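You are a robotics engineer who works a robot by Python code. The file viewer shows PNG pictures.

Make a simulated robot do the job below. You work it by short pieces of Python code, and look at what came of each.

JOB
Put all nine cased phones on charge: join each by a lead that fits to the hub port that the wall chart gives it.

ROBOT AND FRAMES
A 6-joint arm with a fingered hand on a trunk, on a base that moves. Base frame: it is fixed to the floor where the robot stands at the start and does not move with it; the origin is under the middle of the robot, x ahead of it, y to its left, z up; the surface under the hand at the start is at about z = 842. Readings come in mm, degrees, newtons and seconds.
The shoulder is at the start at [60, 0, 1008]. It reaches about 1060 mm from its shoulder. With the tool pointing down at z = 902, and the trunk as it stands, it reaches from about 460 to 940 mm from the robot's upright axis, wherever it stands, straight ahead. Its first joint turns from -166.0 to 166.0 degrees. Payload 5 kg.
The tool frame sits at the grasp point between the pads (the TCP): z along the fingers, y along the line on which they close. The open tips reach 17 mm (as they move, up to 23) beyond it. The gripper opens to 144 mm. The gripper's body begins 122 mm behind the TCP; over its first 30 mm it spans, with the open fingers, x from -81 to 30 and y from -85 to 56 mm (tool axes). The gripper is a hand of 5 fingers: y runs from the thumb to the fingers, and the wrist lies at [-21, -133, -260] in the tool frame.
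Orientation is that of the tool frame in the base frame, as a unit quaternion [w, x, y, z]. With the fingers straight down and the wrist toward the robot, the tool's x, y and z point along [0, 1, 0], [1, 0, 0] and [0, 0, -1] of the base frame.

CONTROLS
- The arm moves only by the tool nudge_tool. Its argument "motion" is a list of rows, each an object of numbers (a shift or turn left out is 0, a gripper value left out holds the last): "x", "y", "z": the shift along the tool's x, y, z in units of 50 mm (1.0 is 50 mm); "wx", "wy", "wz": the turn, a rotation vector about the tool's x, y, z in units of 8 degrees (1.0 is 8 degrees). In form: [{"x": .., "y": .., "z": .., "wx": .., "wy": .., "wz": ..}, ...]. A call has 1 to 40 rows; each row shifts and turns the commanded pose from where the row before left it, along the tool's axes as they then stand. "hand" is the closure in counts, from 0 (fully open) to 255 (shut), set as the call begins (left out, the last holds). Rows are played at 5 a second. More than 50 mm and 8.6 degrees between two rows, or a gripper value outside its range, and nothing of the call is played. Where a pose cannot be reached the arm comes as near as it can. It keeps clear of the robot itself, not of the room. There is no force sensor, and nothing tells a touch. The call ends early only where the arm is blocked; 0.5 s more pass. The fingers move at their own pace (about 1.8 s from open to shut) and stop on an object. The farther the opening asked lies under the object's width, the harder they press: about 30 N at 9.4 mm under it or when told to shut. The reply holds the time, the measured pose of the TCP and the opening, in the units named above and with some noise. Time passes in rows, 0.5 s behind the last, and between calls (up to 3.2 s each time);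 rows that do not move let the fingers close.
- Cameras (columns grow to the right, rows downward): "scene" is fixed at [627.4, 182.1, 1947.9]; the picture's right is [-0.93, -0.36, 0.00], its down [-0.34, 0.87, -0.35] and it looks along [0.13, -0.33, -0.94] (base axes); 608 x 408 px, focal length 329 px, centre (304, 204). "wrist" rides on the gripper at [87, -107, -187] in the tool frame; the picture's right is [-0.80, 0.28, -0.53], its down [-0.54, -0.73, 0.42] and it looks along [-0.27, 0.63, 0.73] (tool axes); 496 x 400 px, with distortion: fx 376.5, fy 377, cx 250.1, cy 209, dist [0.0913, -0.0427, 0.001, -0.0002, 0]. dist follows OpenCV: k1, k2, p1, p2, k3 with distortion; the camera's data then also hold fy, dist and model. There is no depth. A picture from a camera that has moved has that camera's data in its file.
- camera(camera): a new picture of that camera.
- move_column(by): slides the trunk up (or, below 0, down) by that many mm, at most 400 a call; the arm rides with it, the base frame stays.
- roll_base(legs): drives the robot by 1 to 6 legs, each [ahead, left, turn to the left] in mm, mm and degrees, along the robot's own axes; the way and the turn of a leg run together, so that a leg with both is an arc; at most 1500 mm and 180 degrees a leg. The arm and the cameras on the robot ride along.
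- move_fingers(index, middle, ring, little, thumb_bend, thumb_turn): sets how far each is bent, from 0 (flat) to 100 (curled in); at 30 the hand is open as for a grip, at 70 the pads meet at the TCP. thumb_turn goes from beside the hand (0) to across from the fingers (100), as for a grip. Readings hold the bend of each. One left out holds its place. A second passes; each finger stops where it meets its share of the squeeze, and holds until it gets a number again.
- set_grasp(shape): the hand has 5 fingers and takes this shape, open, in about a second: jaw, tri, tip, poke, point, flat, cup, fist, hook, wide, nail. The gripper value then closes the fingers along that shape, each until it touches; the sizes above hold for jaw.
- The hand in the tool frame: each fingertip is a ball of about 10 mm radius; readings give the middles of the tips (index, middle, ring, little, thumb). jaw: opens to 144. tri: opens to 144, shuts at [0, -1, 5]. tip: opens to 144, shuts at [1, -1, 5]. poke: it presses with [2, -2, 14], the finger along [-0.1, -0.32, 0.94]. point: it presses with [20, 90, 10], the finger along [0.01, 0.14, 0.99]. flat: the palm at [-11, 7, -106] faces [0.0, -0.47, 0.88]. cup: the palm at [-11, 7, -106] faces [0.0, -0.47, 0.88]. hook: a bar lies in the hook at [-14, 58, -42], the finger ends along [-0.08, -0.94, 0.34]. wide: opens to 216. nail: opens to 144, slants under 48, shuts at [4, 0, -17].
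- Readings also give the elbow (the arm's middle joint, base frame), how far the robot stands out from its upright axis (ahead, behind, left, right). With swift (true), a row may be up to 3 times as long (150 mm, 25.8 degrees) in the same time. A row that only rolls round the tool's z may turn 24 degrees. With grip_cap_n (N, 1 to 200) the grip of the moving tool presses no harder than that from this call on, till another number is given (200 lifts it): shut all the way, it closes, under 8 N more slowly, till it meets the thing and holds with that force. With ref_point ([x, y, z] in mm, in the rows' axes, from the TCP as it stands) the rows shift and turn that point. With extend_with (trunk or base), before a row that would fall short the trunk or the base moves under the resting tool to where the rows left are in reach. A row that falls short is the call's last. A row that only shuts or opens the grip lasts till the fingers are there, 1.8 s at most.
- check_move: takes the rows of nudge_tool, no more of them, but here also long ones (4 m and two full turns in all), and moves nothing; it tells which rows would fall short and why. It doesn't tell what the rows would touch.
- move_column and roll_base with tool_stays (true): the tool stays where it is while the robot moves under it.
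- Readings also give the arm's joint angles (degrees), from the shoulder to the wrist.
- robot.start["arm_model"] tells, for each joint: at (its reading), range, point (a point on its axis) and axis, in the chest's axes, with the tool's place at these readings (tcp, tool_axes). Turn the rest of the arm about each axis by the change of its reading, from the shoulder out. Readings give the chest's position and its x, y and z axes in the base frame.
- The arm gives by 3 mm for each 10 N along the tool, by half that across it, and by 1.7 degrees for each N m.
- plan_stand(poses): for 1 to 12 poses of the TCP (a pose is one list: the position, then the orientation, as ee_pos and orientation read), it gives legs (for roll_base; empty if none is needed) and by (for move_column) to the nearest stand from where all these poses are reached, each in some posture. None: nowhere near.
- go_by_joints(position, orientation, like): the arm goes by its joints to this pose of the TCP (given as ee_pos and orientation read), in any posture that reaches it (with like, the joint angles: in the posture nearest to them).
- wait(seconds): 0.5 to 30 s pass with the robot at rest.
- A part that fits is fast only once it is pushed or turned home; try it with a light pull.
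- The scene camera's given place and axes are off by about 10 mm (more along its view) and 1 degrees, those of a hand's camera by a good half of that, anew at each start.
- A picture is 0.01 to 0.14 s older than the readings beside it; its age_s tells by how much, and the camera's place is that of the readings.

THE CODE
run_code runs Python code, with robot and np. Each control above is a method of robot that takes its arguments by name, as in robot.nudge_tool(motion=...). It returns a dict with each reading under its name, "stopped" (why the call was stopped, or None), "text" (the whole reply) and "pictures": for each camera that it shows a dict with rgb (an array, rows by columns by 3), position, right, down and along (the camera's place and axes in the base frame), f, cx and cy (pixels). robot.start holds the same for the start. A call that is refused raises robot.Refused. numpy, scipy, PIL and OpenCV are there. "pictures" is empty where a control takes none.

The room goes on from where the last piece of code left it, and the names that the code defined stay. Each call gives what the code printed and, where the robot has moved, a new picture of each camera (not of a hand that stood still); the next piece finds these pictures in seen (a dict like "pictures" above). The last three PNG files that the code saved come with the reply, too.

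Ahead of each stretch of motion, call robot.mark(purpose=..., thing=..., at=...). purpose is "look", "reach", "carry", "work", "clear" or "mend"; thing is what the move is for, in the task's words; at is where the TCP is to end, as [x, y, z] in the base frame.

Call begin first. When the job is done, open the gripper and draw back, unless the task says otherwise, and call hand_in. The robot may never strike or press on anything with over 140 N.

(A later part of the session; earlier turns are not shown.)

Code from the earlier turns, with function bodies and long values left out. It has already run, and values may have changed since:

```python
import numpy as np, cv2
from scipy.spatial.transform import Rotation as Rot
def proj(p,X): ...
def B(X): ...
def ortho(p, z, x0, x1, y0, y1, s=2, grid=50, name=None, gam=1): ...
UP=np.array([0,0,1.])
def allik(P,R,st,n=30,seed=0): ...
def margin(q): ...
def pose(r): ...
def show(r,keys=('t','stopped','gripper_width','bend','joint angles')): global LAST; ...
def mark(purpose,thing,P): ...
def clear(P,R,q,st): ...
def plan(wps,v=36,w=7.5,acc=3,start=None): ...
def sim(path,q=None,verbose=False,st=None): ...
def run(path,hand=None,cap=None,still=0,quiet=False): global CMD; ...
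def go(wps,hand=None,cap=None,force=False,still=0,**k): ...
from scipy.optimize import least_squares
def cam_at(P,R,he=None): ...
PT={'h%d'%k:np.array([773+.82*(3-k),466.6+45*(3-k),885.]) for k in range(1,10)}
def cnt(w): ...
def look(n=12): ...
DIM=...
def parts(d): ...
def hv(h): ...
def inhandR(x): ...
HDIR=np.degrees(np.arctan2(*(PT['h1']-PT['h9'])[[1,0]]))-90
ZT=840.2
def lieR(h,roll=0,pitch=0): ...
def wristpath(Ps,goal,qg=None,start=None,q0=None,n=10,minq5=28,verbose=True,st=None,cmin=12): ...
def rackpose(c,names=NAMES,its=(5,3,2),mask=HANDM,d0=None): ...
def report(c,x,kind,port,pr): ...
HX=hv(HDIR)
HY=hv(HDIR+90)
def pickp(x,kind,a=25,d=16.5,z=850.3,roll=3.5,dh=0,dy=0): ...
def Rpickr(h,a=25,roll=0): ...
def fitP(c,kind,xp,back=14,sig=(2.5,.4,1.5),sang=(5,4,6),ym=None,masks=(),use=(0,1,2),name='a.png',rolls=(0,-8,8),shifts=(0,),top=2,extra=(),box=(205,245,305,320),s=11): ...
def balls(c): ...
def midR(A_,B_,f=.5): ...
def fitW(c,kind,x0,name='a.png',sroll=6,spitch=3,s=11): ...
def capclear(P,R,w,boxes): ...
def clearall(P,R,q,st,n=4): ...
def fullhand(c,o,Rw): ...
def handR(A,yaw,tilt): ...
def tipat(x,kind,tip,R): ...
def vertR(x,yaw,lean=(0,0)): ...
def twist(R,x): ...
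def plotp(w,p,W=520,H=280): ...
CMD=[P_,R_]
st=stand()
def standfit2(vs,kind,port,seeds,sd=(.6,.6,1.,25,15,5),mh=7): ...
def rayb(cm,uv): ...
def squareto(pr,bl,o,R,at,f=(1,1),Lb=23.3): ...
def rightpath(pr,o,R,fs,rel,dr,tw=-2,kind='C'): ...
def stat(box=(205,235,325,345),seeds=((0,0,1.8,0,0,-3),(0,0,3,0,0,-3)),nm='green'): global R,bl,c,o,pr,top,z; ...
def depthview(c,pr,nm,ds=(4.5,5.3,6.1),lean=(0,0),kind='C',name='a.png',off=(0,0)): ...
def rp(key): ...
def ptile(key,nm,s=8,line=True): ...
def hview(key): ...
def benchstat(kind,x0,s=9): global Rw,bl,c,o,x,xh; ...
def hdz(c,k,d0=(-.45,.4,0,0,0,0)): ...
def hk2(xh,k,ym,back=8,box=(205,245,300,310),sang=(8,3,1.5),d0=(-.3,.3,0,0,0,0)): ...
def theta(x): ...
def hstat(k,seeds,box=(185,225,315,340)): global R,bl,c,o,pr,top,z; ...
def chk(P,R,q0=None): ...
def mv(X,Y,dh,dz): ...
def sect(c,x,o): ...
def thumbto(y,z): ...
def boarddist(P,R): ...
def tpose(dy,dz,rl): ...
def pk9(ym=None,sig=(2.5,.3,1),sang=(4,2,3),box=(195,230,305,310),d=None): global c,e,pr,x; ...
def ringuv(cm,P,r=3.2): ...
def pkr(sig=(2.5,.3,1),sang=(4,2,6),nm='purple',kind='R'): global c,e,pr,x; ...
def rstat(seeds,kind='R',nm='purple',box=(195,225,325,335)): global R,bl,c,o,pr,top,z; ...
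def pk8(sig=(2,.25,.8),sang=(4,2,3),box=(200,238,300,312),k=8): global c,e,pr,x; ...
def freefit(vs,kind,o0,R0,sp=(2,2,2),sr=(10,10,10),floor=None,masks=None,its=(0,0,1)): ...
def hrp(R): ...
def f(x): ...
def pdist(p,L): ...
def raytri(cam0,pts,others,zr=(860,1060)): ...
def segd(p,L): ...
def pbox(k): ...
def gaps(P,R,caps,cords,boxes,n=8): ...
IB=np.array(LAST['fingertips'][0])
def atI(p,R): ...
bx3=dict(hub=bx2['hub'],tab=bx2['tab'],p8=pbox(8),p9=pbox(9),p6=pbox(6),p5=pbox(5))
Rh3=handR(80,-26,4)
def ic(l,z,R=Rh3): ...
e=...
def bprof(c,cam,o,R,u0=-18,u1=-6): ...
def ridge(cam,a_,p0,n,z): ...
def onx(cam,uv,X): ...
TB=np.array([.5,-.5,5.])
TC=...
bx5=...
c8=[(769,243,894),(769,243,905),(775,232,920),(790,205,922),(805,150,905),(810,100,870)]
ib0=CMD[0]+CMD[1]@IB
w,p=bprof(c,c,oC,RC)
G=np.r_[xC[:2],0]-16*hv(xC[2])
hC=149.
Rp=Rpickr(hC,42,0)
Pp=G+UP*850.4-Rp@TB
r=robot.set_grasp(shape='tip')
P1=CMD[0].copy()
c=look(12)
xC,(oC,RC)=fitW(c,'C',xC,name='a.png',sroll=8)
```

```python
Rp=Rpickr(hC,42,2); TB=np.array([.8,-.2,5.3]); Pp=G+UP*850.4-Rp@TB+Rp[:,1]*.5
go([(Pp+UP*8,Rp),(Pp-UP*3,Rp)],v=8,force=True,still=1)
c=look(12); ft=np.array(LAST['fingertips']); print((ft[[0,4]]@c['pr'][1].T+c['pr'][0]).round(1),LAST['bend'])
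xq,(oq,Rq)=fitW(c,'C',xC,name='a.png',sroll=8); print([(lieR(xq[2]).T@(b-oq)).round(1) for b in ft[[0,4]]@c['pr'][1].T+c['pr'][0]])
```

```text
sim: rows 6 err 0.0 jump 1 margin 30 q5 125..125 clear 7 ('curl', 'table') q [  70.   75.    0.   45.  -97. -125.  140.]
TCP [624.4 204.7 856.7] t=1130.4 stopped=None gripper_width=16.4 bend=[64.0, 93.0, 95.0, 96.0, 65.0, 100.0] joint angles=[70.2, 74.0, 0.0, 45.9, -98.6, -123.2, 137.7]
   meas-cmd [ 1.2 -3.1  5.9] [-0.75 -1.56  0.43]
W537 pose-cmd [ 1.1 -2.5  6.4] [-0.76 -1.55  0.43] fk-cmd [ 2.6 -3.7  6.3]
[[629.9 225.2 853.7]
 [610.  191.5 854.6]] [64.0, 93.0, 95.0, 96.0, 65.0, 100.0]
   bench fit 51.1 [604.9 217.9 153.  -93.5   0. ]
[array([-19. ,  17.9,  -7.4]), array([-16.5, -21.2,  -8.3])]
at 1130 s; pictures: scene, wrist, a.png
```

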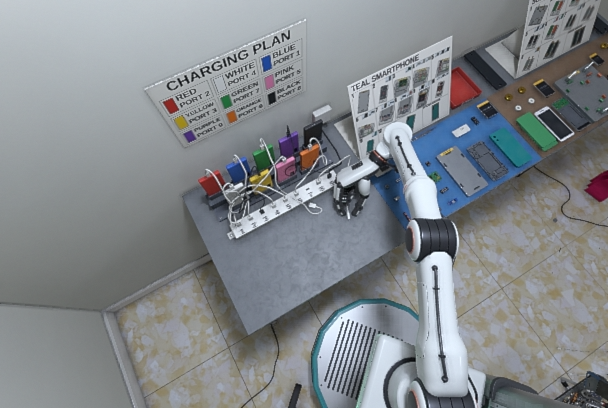

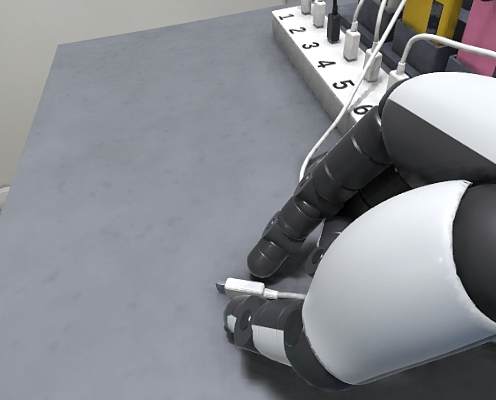

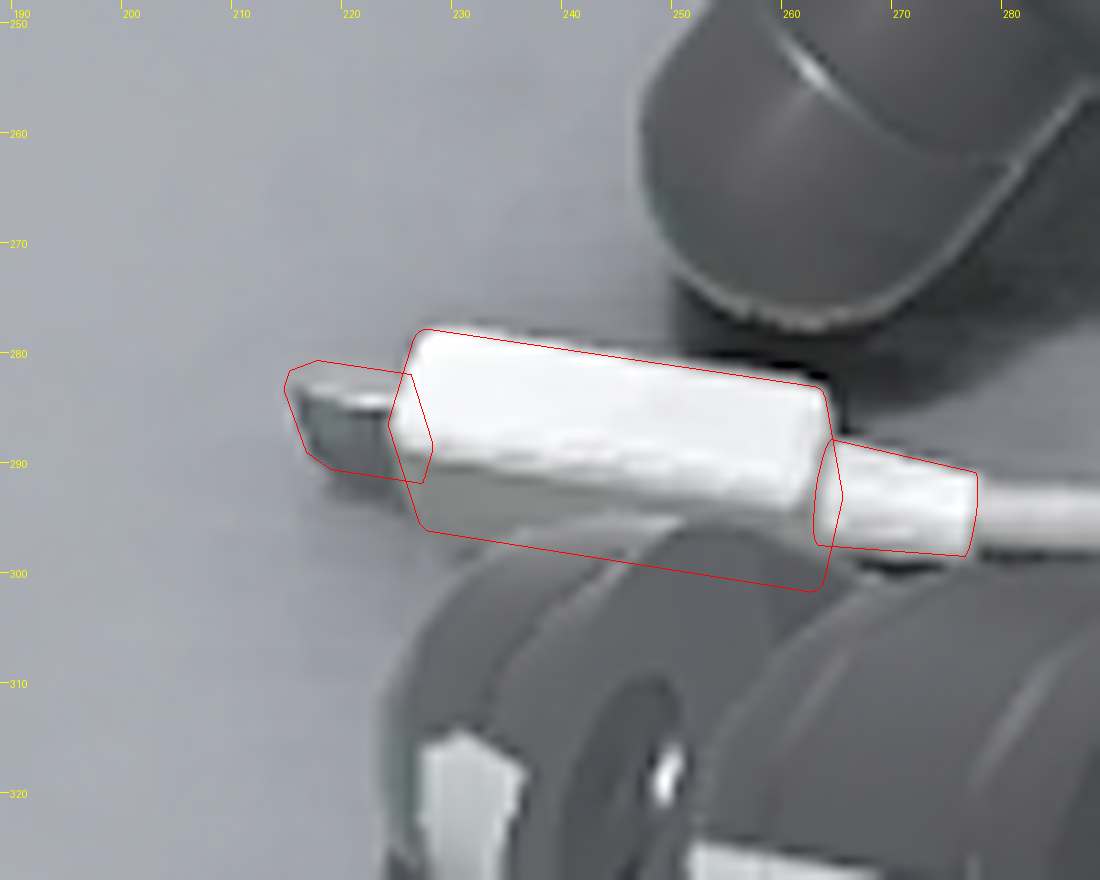

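```python
Rp=Rpickr(150,37,2); Pp=G+UP*850.4-Rp@TB+Rp[:,1]*.5
go([(Pp+UP*1,Rp),(Pp-UP*3,Rp)],v=4,w=2.5,force=True,still=1)
c=look(12); ft=np.array(LAST['fingertips']); print((ft[[0,4]]@c['pr'][1].T+c['pr'][0]).round(1),LAST['bend'])
xq,(oq,Rq)=fitW(c,'C',xq,name='a.png',sroll=8); print([(lieR(xq[2]).T@(b-oq)).round(1) for b in ft[[0,4]]@c['pr'][1].T+c['pr'][0]])
```

```text
sim: rows 6 err 0.0 jump 4 margin 32 q5 117..125 clear 9 ('curl', 'table') q [  70.   71.    0.   51. -103. -117.  131.]
TCP [624.7 207.7 857. ] t=1131.9 stopped=None gripper_width=18.1 bend=[64.0, 93.0, 95.0, 96.0, 64.0, 100.0] joint angles=[69.8, 69.8, 0.0, 52.1, -103.0, -117.0, 131.0]
   meas-cmd [ 1.8 -0.4  5.8] [-0.45  0.4   0.12]
W538 pose-cmd [ 1.1 -0.3  6.5] [-0.38  0.41  0.11] fk-cmd [ 1.4 -0.9  7.6]
[[629.7 227.6 853.7]
 [611.7 191.9 854.4]] [64.0, 93.0, 95.0, 96.0, 64.0, 100.0]
   bench fit 51.4 [605.9 217.9 153.4 -92.3  -0.2]
[array([-16.9,  19.3,  -7.4]), array([-16.8, -20.7,  -8.1])]
at 1132 s; pictures: scene, wrist, a.png
```

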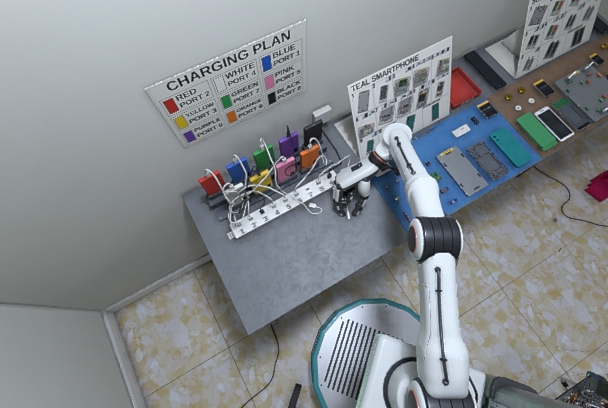

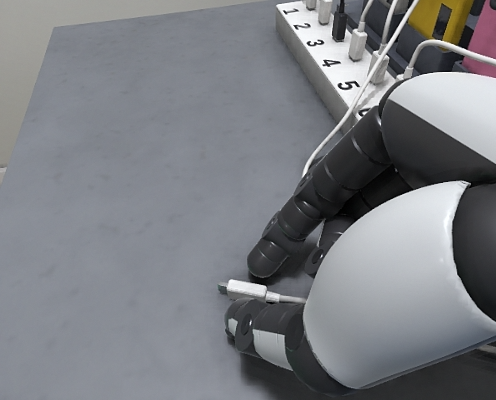

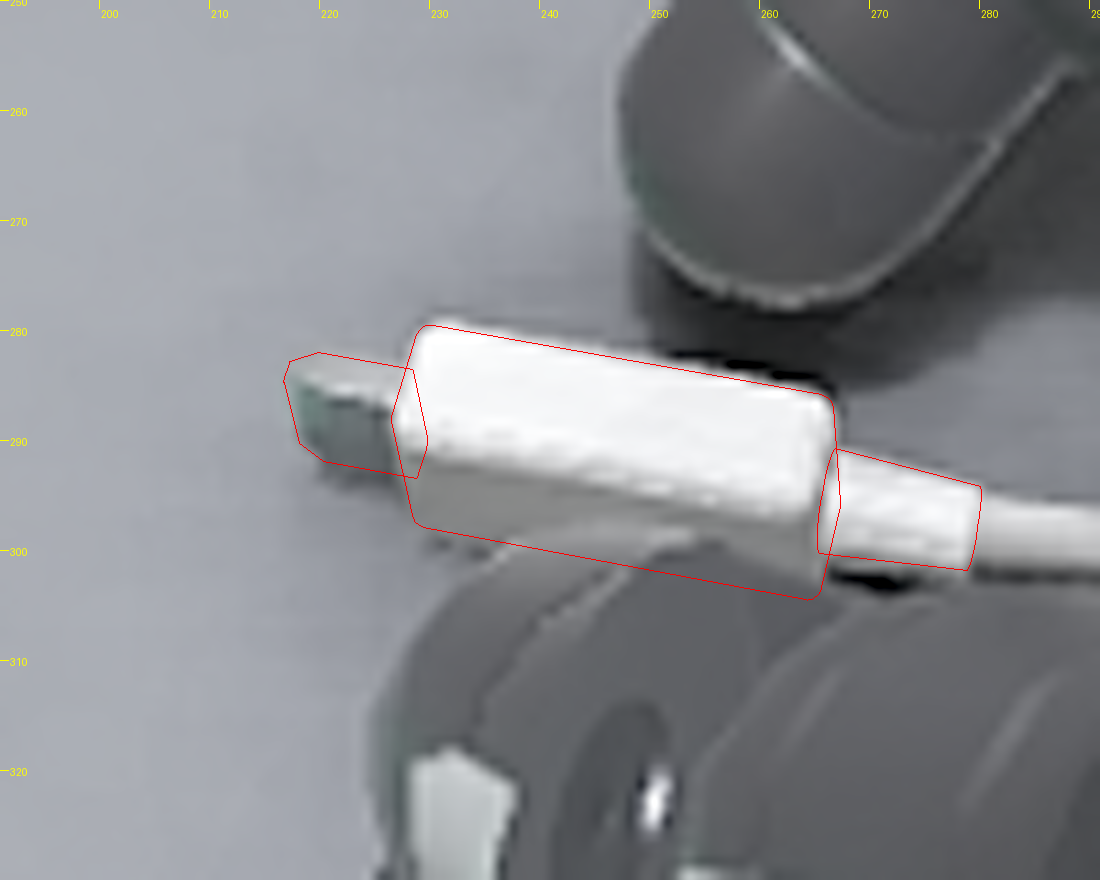

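```python
Pn,Rn=pickp([606,217.9,152.5],'C',a=30,d=16.5,z=850.3,roll=2)
print(capclear(Pn,Rn,16,bx3),chk(Pn,Rn))
mark('reach','USB-C plug of the black phone\'s lead',Pn)
go([(Pn+UP*48,Rn)],v=14,force=True)
r=robot.set_grasp(shape='nail'); show(r,('t','bend','gripper_width'))
P1=CMD[0].copy()
run([(P1,Rn)]*4+plan([(Pn+UP*14,Rn)],v=9),hand=cnt(17),cap=13,still=1)
c=look(12); ft=np.array(LAST['fingertips']); print(ft[[0,4]].round(1))
xq,(oq,Rq)=fitW(c,'C',xq,name='a.png',sroll=8); print([(lieR(xq[2]).T@(b-oq)).round(1) for b in balls(c)@c['pr'][1].T+c['pr'][0]])
```

```text
[(35.0, 6, 'hub'), (51.6, 5, 'hub'), (65.8, 6, 'p9')] (53, [69.0, 65.0, 0.0, 63.0, -110.0, -104.0, 115.0], [(6, ('curl2', 'table')), (8, ('curl', 'table')), (20, ('palm', 'hub'))])
  sim: rows 5 err 0.0 jump 4 margin 44 q5 107..115 clear 17 ('curl', 'hub') q [  69.   60.    0.   65. -109. -107.  119.]
TCP [616.6 213.6 883.6] t=1133.3 stopped=None gripper_width=17.6 bend=[64.0, 93.0, 95.0, 96.0, 65.0, 100.0] joint angles=[69.3, 59.2, 0.0, 65.2, -108.8, -107.2, 118.7]
   meas-cmd [0.3 0.2 1.7] [-0.34  0.08 -0.05]
TCP [616.4 213.6 883.4] t=1134.2 bend=[31.0, 93.0, 95.0, 96.0, 30.0, 97.0] gripper_width=137.9
TCP [614.2 213.  849.9] t=1138.8 stopped=None gripper_width=16.4 bend=[73.0, 93.0, 95.0, 96.0, 50.0, 100.0] joint angles=[69.4, 62.6, 0.0, 64.3, -110.0, -104.8, 116.1]
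   meas-cmd [-2.1 -0.4  2. ] [-0.11  0.21  0.01]
W539 pose-cmd [-2.6 -0.7  2.1] [-0.12  0.2  -0.02] fk-cmd [-1.5 -0.5  2.7]
[[  3.6  18.6 -15.3]
 [  3.  -19.4 -18.1]]
   bench fit 45.1 [604.  217.1 153.4 -90.4   0.1]
[array([-15.4,  18.4, -19.4]), array([-16.6, -19.8, -20.4])]
at 1139 s; pictures: scene, wrist, a.png
```

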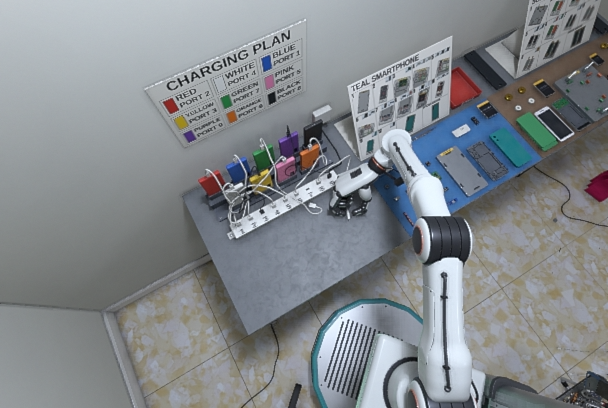

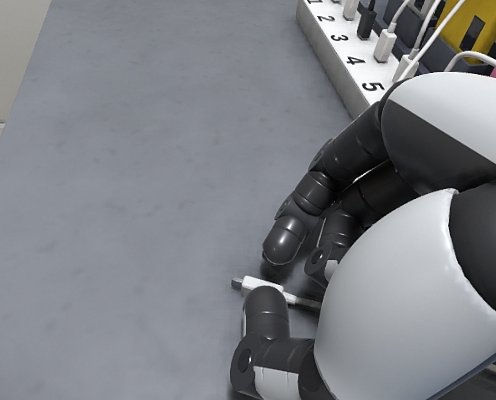

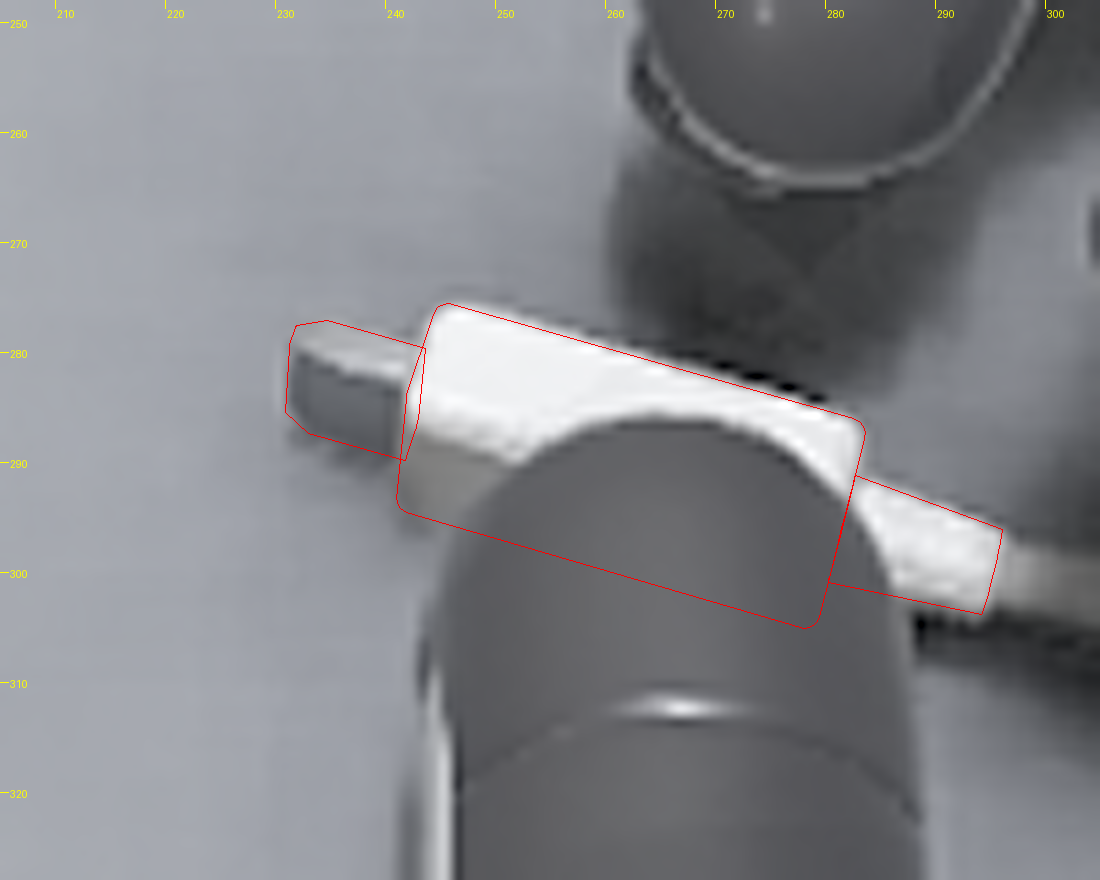

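```python
Pn=Pn-hv(153)*.7
go([(Pn+UP*4,Rn),(Pn-UP*3.5,Rn)],v=6,force=True,still=1)
c=look(12); xq,(oq,Rq)=fitW(c,'C',xq,name='a.png',sroll=8); bl=balls(c)@c['pr'][1].T+c['pr'][0]; print([(lieR(xq[2]).T@(b-oq)).round(1) for b in bl],bl[:,2].round(1))
```

```text
sim: rows 5 err 0.0 jump 1 margin 53 q5 104..105 clear 3 ('curl2', 'table') q [  69.   65.    0.   63. -110. -104.  115.]
TCP [616.7 212.6 835.8] t=1140.1 stopped=None gripper_width=16.9 bend=[73.0, 93.0, 95.0, 96.0, 50.0, 100.0] joint angles=[69.3, 64.7, 0.0, 62.6, -110.4, -104.0, 115.7]
   meas-cmd [-0.2 -0.6  5.4] [-0.44 -0.04 -0.05]
W540 pose-cmd [ 0.2 -1.2  5.2] [-0.42  0.1  -0.09] fk-cmd [ 1.4 -1.3  4.7]
   bench fit 71.1 [604.5 217.5 153.5 -84.1  -1.2]
[array([-18.8,  18.2,  -4.6]), array([-18.2, -18.8,  -5.8])] [851.  852.2]
at 1140 s; pictures: scene, wrist, a.png
```

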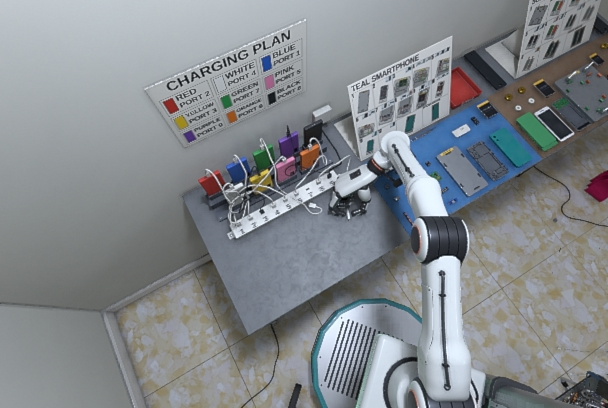

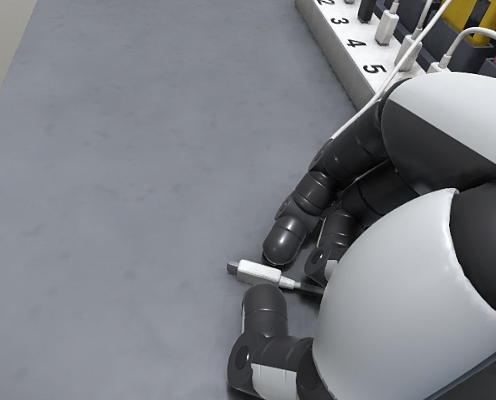

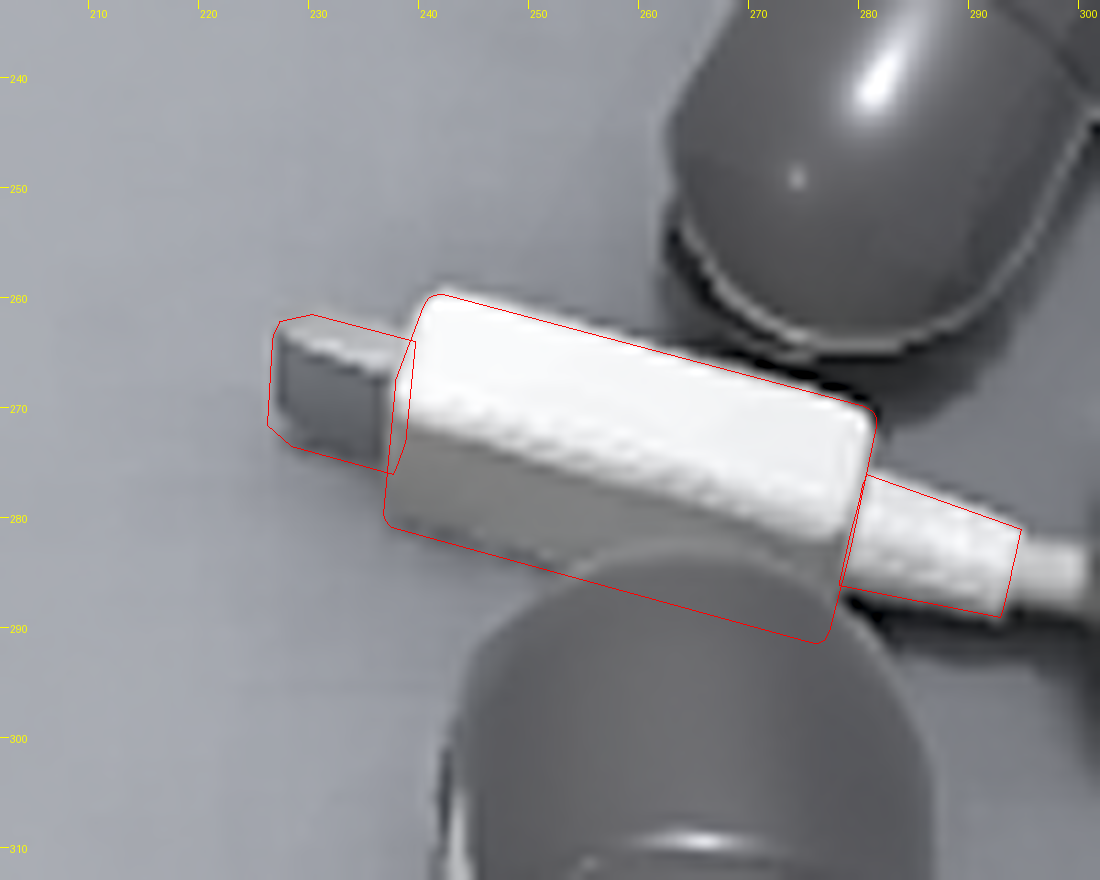

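```python
P1=CMD[0].copy()
run([(P1+UP*.8,Rn)]*6,hand=255,cap=14)
mark('carry','USB-C plug of the black phone\'s lead',P1+UP*30)
run([(P1+UP*z,Rn) for z in (3,6,11,18,25,30)],still=1)
c=look(12); print(np.array(LAST['fingertips'])[[0,4]].round(1))
xh=fullhand(dict(pr=(Pn+[0,0,1.7],Rn)),oq,lieR(xq[2],-90,0)); print(xh.round(1))
x=fitP(c,'C',xh,back=14,sig=(2.5,.8,1.5),sang=(5,4,6),rolls=(0,),name='a.png',box=(215,240,305,315),s=11)
print([(inhandR(x).T@(b-x[:3])).round(1).tolist() for b in balls(c)])
```

```text
TCP [616.6 211.6 834.3] t=1141.8 stopped=None gripper_width=3.5 bend=[75.0, 99.0, 100.0, 100.0, 53.0, 100.0] joint angles=[69.4, 64.4, 0.0, 63.1, -110.4, -103.8, 115.3]
   meas-cmd [-0.3 -1.5  3.1] [-0.33 -0.03 -0.07]
TCP [616.1 212.7 863.3] t=1143.4 stopped=None gripper_width=3.4 bend=[75.0, 100.0, 100.0, 100.0, 53.0, 100.0] joint angles=[69.4, 61.3, 0.0, 64.5, -109.6, -105.7, 117.1]
   meas-cmd [-0.8 -0.4  2.9] [-0.41 -0.07  0.11]
W541 pose-cmd [-1.  -0.2  3.1] [-0.32 -0.01 -0.  ] fk-cmd [-0.3 -1.2  3.7]
[[  5.3   9.4 -16.3]
 [  4.4 -13.7 -18.9]]
[ 16.7  -1.4  -2.9  30.   -0.9 -88. ]
   fit 45.5 [ 16.   -2.6  -2.   31.9  -4.6 -88. ] tip [21.8 -3.2  1.6]
[[-17.5, 6.8, 10.3], [-17.8, 7.7, -13.3]]
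at 1143 s; pictures: scene, wrist, a.png
```

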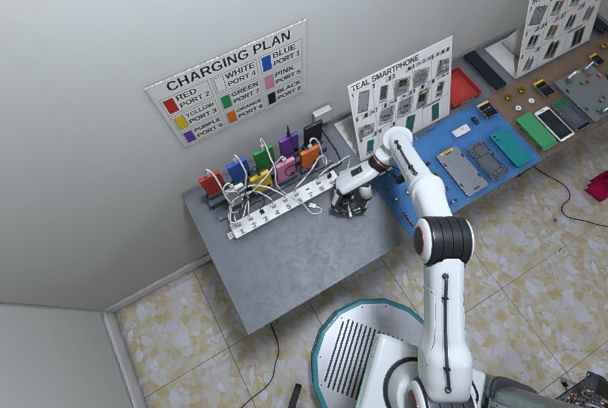

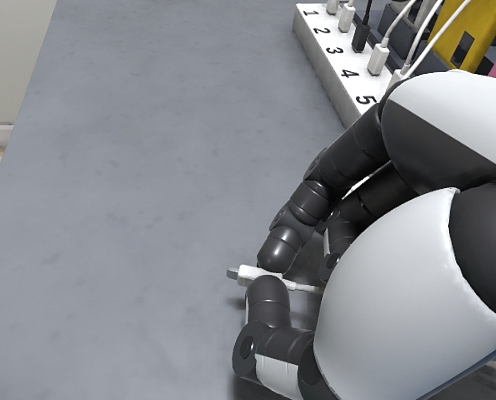

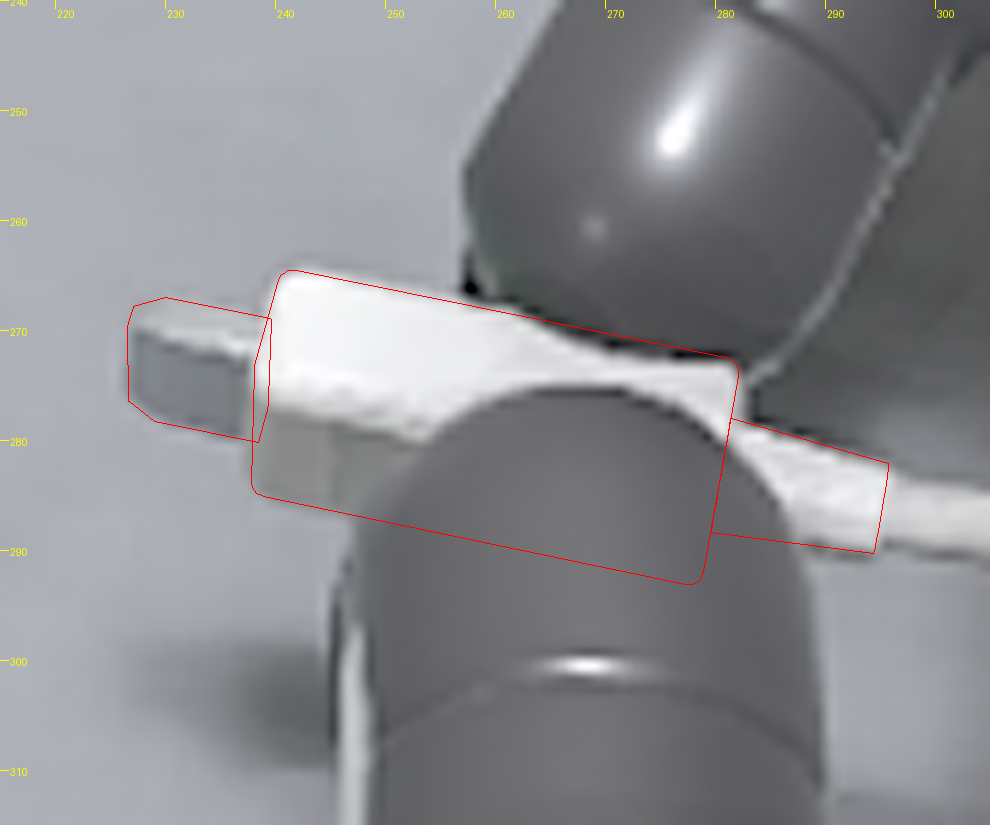

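```python
xh=x.copy(); PV=np.array([4.6,-2.1,-12.5])
VC=np.r_[tuple(parts(DIM['C'])[:2])]
def lowz(x,R): return ((VC@inhandR(x).T+x[:3]-PV)@R.T)[:,2].min()
for yw in (-10,-25,-40):
    for A_ in (38,50,64):
        R=handR(A_,yw,0); P=np.array([630,235,ZT-lowz(x,handR(38,yw,0))])-R@PV; qs=[q for q in allik(P,R,st,10) if q[5]<0]
        print(yw,A_,[(round(margin(q)),q.round(0).tolist(),[(d,k) for d,k,_ in clearall(P,R,q,st,2)]) for q in qs])
print(lowz(x,handR(38,-25,0)),vertR(x,-25))
```

```text
-10 38 [(21, [73.0, 36.0, 0.0, 126.0, -61.0, -64.0, -26.0], [(27, ('knuckle', 'table')), (41, ('cam', 'table'))])]
-10 50 [(27, [71.0, 34.0, 0.0, 120.0, -77.0, -56.0, -6.0], [(32, ('knuckle', 'table')), (59, ('thumb', 'table'))])]
-10 64 [(36, [69.0, 35.0, 0.0, 111.0, -98.0, -56.0, 23.0], [(36, ('knuckle', 'table')), (62, ('curl2', 'table'))])]
-25 38 [(14, [67.0, 33.0, 0.0, 133.0, -37.0, -60.0, -36.0], [(27, ('knuckle', 'table')), (47, ('cam', 'table'))])]
-25 50 [(19, [67.0, 30.0, 0.0, 128.0, -58.0, -48.0, -15.0], [(32, ('knuckle', 'table')), (59, ('thumb', 'table'))])]
-25 64 [(28, [67.0, 31.0, 0.0, 119.0, -86.0, -44.0, 19.0], [(36, ('knuckle', 'table')), (62, ('curl2', 'table'))])]
-40 38 [(10, [59.0, 31.0, 0.0, 137.0, -10.0, -59.0, -43.0], [(27, ('knuckle', 'table')), (45, ('cam', 'table'))])]
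-40 50 [(14, [61.0, 28.0, 0.0, 133.0, -32.0, -42.0, -27.0], [(32, ('knuckle', 'table')), (59, ('thumb', 'table'))])]
-40 64 [(23, [63.0, 28.0, 0.0, 124.0, -68.0, -34.0, 10.0], [(36, ('knuckle', 'table')), (62, ('curl2', 'table'))])]
-22.67375633959422 (array([[-0.45,  0.44,  0.78],
       [ 0.29,  0.9 , -0.33],
       [-0.85,  0.08, -0.53]]), array([31.94,  4.6 ]))
at 1143 s; pictures: none, as the robot has not moved
```

```python
def atV(p,R): return (np.array(p,float)-R@PV,R)
R38=handR(38,-22,4); zc=ZT-lowz(x,R38); Gp=np.array([636,232,zc])
mark('work','USB-C plug of the black phone\'s lead: turn it in the pinch',atV(Gp,handR(64,-22,4))[0])
go([atV((627,220,886),midR(CMD[1],R38,.5)),atV(Gp+UP*7,R38)],force=True,still=1)
c=look(12); x=fitP(c,'C',xh,back=14,sig=(1.5,.5,1),sang=(5,3,3),rolls=(0,),name='a.png',box=(205,240,305,315),s=10); xh=x.copy()
print((c['pr'][0]+c['pr'][1]@PV).round(1),ZT-lowz(x,c['pr'][1]))
```

```text
sim: rows 13 err 0.0 jump 17 margin 16 q5 51..102 clear 31 ('curl', 'hub') q [ 70.  34.   0. 131. -44. -65. -29.]
TCP [646.8 228.3 866.7] t=1146.4 stopped=None gripper_width=2.9 bend=[75.0, 100.0, 100.0, 100.0, 54.0, 100.0] joint angles=[70.5, 33.8, 0.0, 130.6, -44.2, -64.4, -28.6]
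   meas-cmd [-1.8 -0.9  0.7] [ 0.18  0.02 -0.04]
W542 pose-cmd [-2.  -1.   0.7] [ 0.14  0.02 -0.09] fk-cmd [-0.8 -1.1  2.3]
   fit 36.5 [ 17.1  -2.2  -3.1  30.1  -3.8 -87.8] tip [23.  -2.6  0.4]
[634.  231.  870.6] 863.0938402303707
at 1146 s; pictures: scene, wrist, a.png
```

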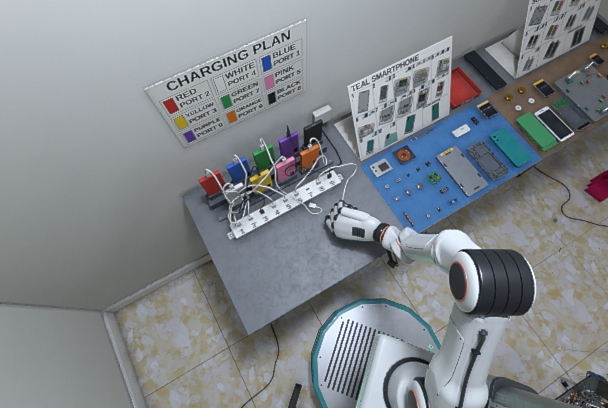

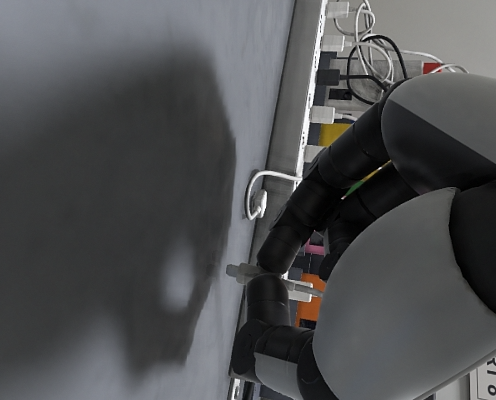

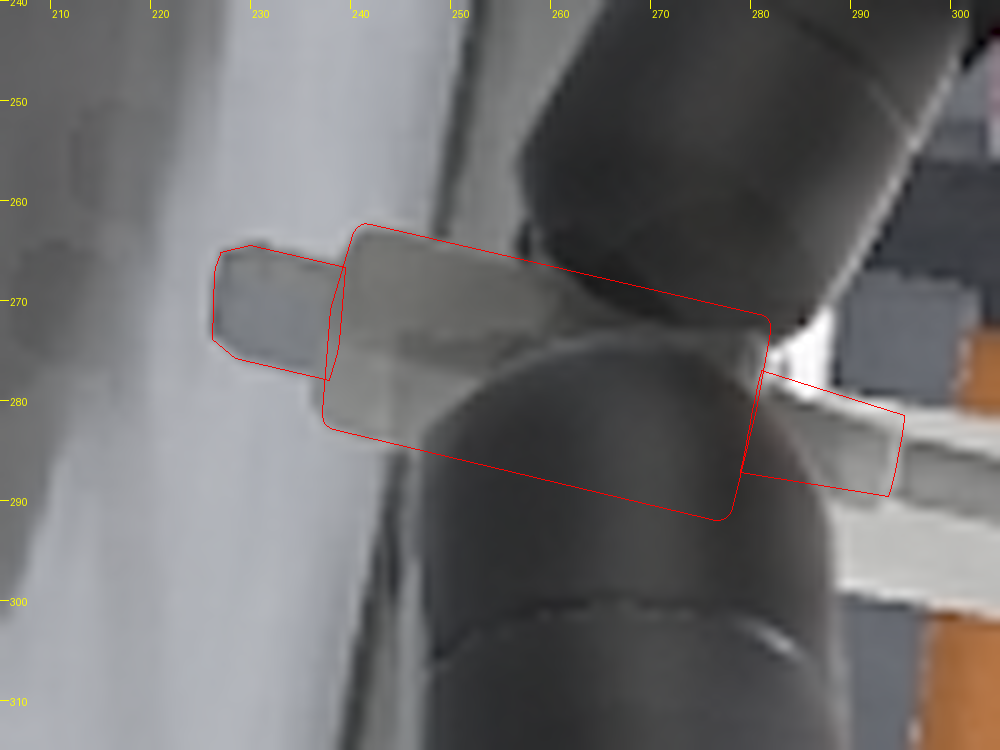

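```python
Gq=np.array([636,232,859.6])
run([atV(Gq+UP*z,R38) for z in (6,3,1,0,0)])
print((np.array(pose(LAST)[0])+pose(LAST)[1]@PV).round(1))
fwd=hv(HDIR-22)
run([atV(Gq-fwd*.06*(A_-38),handR(A_,-22,4)) for A_ in (40,43,47,51,55,59,62,64)],cap=11,still=1)
c=look(12); x0=xh.copy(); best_=[]
def repitch(x,da,pv=PV):
    Rr=Rot.from_euler('y',-da,degrees=True).as_matrix(); y=x.copy(); y[:3]=pv+Rr@(x[:3]-pv); y[3]+=da; return y
for da in (0,13,26): x=fitP(c,'C',repitch(xh,da),back=14,sig=(2,.5,1.5),sang=(6,3,3),rolls=(0,),name='a.png',box=(205,240,305,315),s=10)
```

```text
TCP [647.1 228.8 859.6] t=1147.9 stopped=None gripper_width=3.3 bend=[75.0, 100.0, 100.0, 100.0, 54.0, 100.0] joint angles=[70.6, 35.3, 0.0, 130.1, -43.6, -65.0, -29.5]
   meas-cmd [-1.5 -0.5  3.9] [0.12 0.11 0.02]
[634.5 231.5 863.5]
TCP [643.1 229.9 852.4] t=1150.1 stopped=None gripper_width=3.1 bend=[74.0, 100.0, 100.0, 100.0, 54.0, 100.0] joint angles=[69.3, 33.5, 0.0, 116.2, -85.3, -51.5, 19.3]
   meas-cmd [-1.3 -1.5  1.8] [ 0.   -0.18 -0.3 ]
W543 pose-cmd [-1.5 -1.5  2.2] [-0.01 -0.12 -0.35] fk-cmd [-0.  -1.4  3.4]
   fit 37.4 [ 15.7  -2.7  -2.8  33.1  -5.4 -86.7] tip [21.5 -3.4  0.9]
   fit 36.6 [ 14.9  -1.9  -1.5  38.4  -2.5 -85.3] tip [20.3 -2.2  2.8]
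   fit 20.0 [ 12.8  -2.1  -0.1  55.   -4.9 -85.9] tip [16.8 -2.7  5.5]
at 1150 s; pictures: scene, wrist, a.png
```

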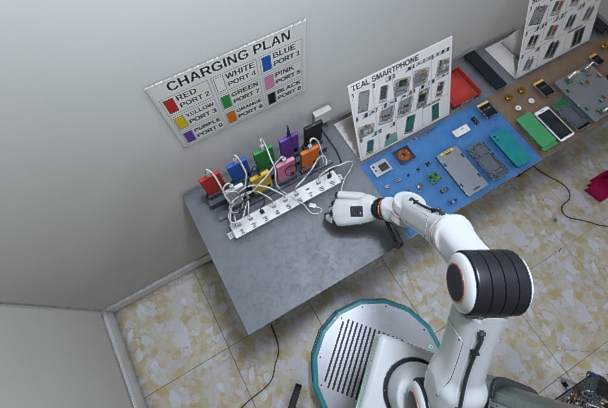

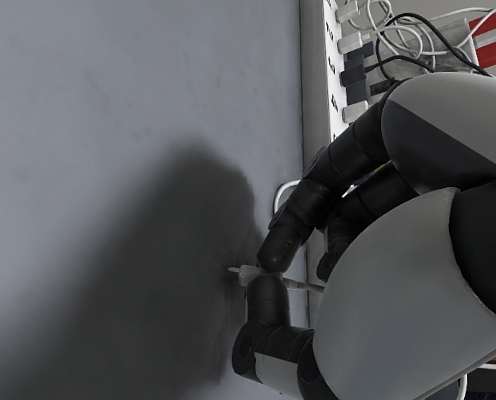

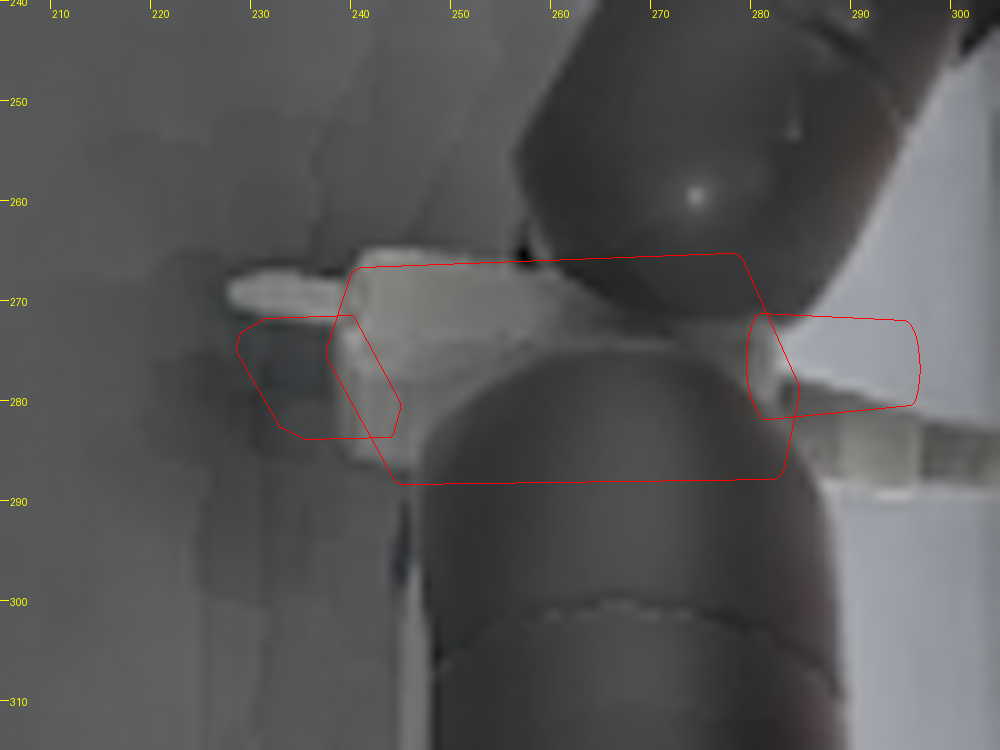

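```python
xh=np.array([15.7,-2.6,-2.6,33.5,-4.5,-87]); R33=handR(33,-22,4); print(ZT-lowz(xh,R33))
Gq=np.array([641,230,863.])
go([atV(Gq+[-3,1,4],handR(50,-22,4)),atV(Gq+UP*2,R33)],force=True)
run([atV(Gq+UP*z,R33) for z in (-1,-3,-5,-6)],cap=7)
print((np.array(pose(LAST)[0])+pose(LAST)[1]@PV).round(1))
run([atV(Gq+UP*z-fwd*d_,R33) for d_,z in ((1.5,-6),(3.5,-6),(5.5,-6.2),(7.5,-6.5),(9.5,-7),(11,-7.3))],still=1)
c=look(12); print((c['pr'][0]+c['pr'][1]@PV).round(1))
for da in (0,12,24): x=fitP(c,'C',repitch(xh,da),back=14,sig=(2,.5,1.5),sang=(6,3,3),rolls=(0,),name='a.png',box=(205,240,305,315),s=10)
```

```text
861.8365416067799
  sim: rows 7 err 0.0 jump 13 margin 16 q5 51..70 clear 23 ('cam', 'table') q [ 70.  37.   0. 131. -37. -70. -35.]
TCP [652.3 225.7 864.8] t=1152.1 stopped=None gripper_width=1.9 bend=[74.0, 100.0, 100.0, 100.0, 54.0, 100.0] joint angles=[70.6, 36.8, 0.0, 130.8, -37.8, -70.2, -34.9]
   meas-cmd [-1.6 -1.3  2.6] [-0.09  0.02  0.1 ]
TCP [652.2 225.3 858.6] t=1153.4 stopped=None gripper_width=3.1 bend=[74.0, 99.0, 100.0, 100.0, 54.0, 100.0] joint angles=[70.5, 38.1, 0.0, 130.4, -37.2, -70.6, -35.5]
   meas-cmd [-1.6 -1.7  4.4] [-0.09  0.02  0.1 ]
[639.4 228.3 861.4]
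TCP [641.7 230.9 855.1] t=1155.2 stopped=None gripper_width=3.3 bend=[74.0, 98.0, 99.0, 100.0, 54.0, 100.0] joint angles=[70.8, 37.7, 0.0, 132.3, -36.4, -71.7, -36.6]
   meas-cmd [-2.  -0.4  2.2] [0.15 0.16 0.09]
W544 pose-cmd [-2.1 -0.6  3.2] [0.07 0.11 0.13] fk-cmd [-1.5 -0.4  3.5]
[628.7 233.7 858.9]
   fit 27.2 [ 16.7  -2.8  -1.2  36.7  -5.4 -87.5] tip [22.2 -3.4  2.9]
   fit 37.7 [  9.5  -2.1  -0.4  53.2  -2.9 -86.2] tip [13.6 -2.5  5.1]
   fit 37.5 [  9.3  -2.   -0.3  54.6  -2.  -85.3] tip [13.3 -2.2  5.3]
at 1155 s; pictures: scene, wrist, a.png
```

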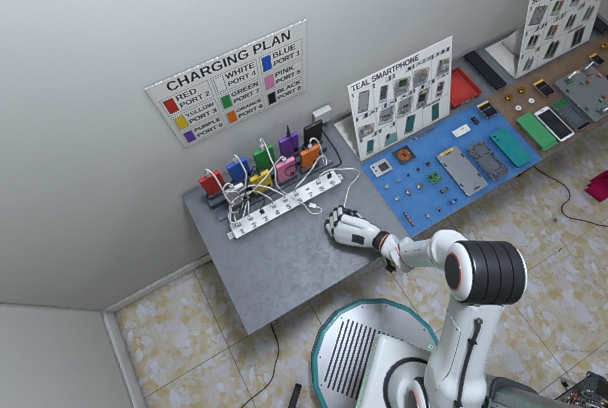

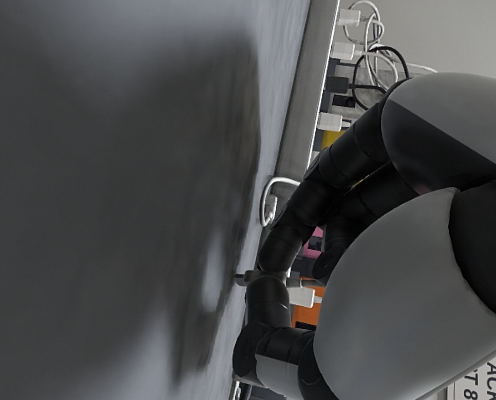

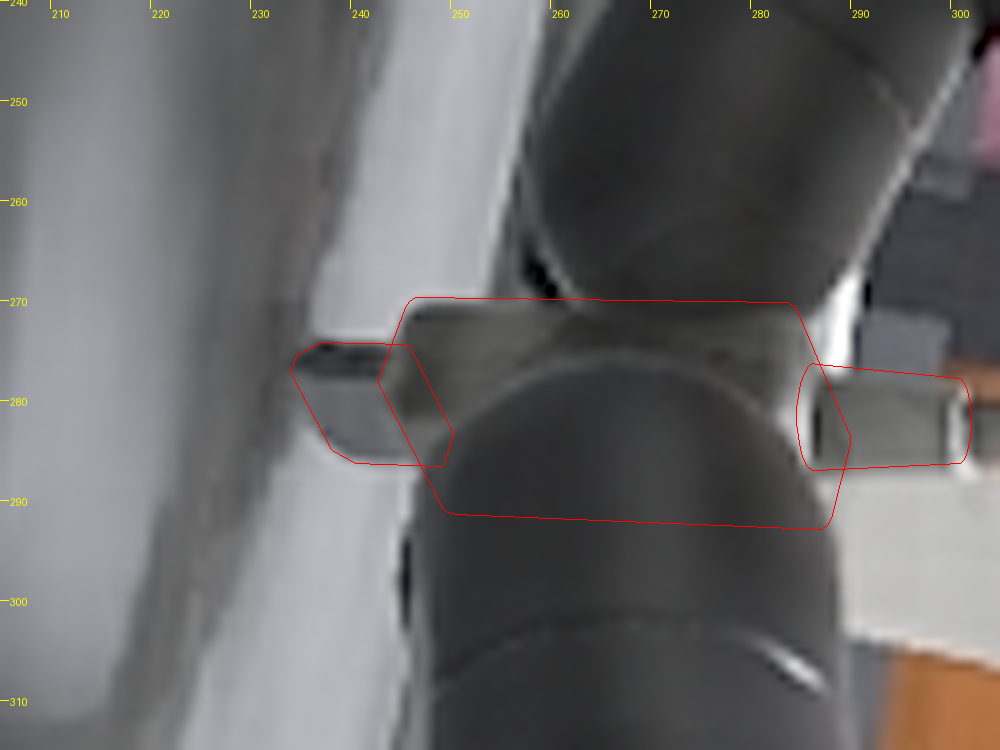

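```python
xh=x.copy(); P1=CMD[0].copy()
mark('carry','USB-C plug to the black phone',PT['black']+UP*45)
run([(P1+UP*z,R33) for z in (1.5,3,6,12,22,34)],cap=16)
c=look(12); x=fitP(c,'C',xh,back=14,sig=(1.5,.5,1),sang=(4,3,4),rolls=(0,),name='a.png',box=(215,245,310,310),s=10); xh=x.copy()
print([(inhandR(x).T@(b-x[:3])).round(1).tolist() for b in balls(c)])
def plugR(x,tw=0,lean=(0,0),z0=(54,-90,2)):
    "hand orientation that stands the plug upright with its width along the socket"
    Ri=inhandR(x)
    def f_(z):
        R=handR(*z); return np.r_[np.degrees((R@Ri)[:2,0])-lean,twist(R,x)-tw]
    z=least_squares(f_,z0).x; return handR(*z),z.round(1)
port=PT['black']; Rg,z_=plugR(x); print(z_)
Pg=tipat(x,'C',port+UP*22,Rg)
wp=wristpath([(668,225,975),(745,205,1070),(845,190,1092)],(Pg,Rg))
path=plan(wp,v=30); print(sim(path))
```

```text
TCP [643.3 231.5 889.9] t=1157.0 stopped=None gripper_width=2.7 bend=[75.0, 100.0, 100.0, 100.0, 54.0, 100.0] joint angles=[70.7, 31.6, 0.0, 134.1, -39.3, -68.8, -33.4]
   meas-cmd [-0.5  0.2  3. ] [0.15 0.16 0.09]
W545 pose-cmd [-0.8  0.3  2.6] [0.03 0.13 0.1 ] fk-cmd [-0.4 -0.7  3.6]
   fit 38.9 [ 10.4  -2.1  -0.4  49.8  -1.7 -84.3] tip [14.9 -2.3  4.8]
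[[-15.7, 7.8, 9.7], [-16.4, 5.3, -13.5]]
[ 49.8 -84.3   1.7]
  wristpath turn 81 (direct 64) clear 47 (15, 0) [[-32, 29, -2], [-47, 23, -7], [-62, 24, -3], [-74, 32, 2], [-83, 43, 3]]
  sim: rows 16 err 0.0 jump 18 margin 6 q5 34..68 clear 25 ('knuckle', 'wall') q [  43.   42.    0.   69.  135.  -36. -155.]
(True, array([  43.07,   42.12,    0.  ,   69.02,  135.46,  -35.76, -155.06]))
at 1157 s; pictures: scene, wrist, a.png
```

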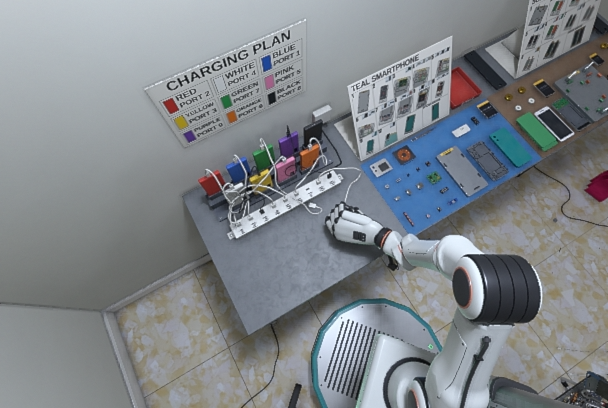

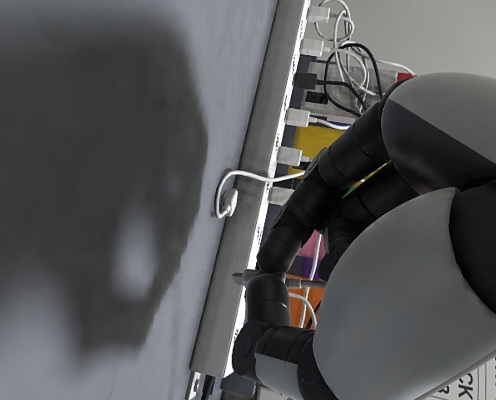

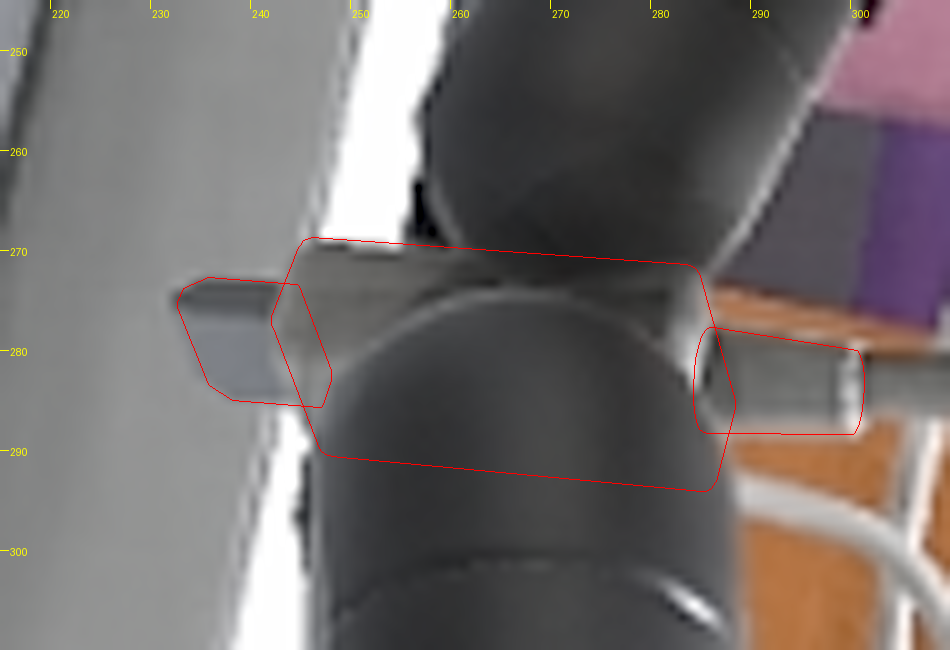

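```python
run(path,still=1)
c=look(16); pr=rackpose(c); cm=cam_at(*pr)
def pkb(sig=(1.5,.4,1),sang=(4,2,3),box=(205,245,305,315),n=16):
    global c,x,pr,e,xh,cm
    c=look(n); pr=rackpose(c); cm=cam_at(*pr)
    m=[proj(cm,B(np.array([port+np.array([a*6,b*8,z]) for a in(-1,1) for b in(-1,1) for z in(-12,.4)])))]
    x=fitP(c,'C',xh,back=14,sig=sig,sang=sang,rolls=(0,),masks=m,name='a.png',extra=[srect(cm,port)],box=box,s=10)
    e=report(c,x,'C',port,pr)
def srect(cm,p,a=1.5,b=4.4): return proj(cm,B(np.array([p+HX*i*a+HY*j*b for i,j in((1,1),(1,-1),(-1,-1),(-1,1),(1,1))]))).tolist()
x=fitP(c,'C',xh,back=14,sig=(1.5,.5,1),sang=(4,3,4),rolls=(0,),name='a.png',extra=[srect(cm,port)],box=(170,235,310,325),s=7); e=report(c,x,'C',port,pr)
```

```text
TCP [ 904.3  180.5 1065.9] t=1161.1 stopped=None gripper_width=2.1 bend=[74.0, 100.0, 100.0, 100.0, 54.0, 100.0] joint angles=[43.1, 41.6, 0.0, 69.5, 135.2, -35.7, -154.8]
   meas-cmd [-1.1  0.8  2.2] [-0.1  -0.04 -0.08]
W546 pose-cmd [-1.4  0.9  1.9] [-0.06  0.01 -0.06] fk-cmd [-1.3 -0.5  3.8]
  rack pose [ 1.52  0.38  0.02  0.04 -0.01 -0.03] +- [0.1  0.07 0.1 ] [('purple', 121, 0.13), ('black', 98, 0.1), ('orange', 67, 0.23)]
   fit 44.5 [ 10.4  -2.1   0.2  49.8  -1.4 -85.1] tip [14.9 -2.3  5.5]
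tip-port [ 0.17  0.89 23.36] lean [ 0.3 -0. ] twist 0.7 pose-cmd [0.1 1.3 1.9]
at 1161 s; pictures: scene, wrist, a.png
```

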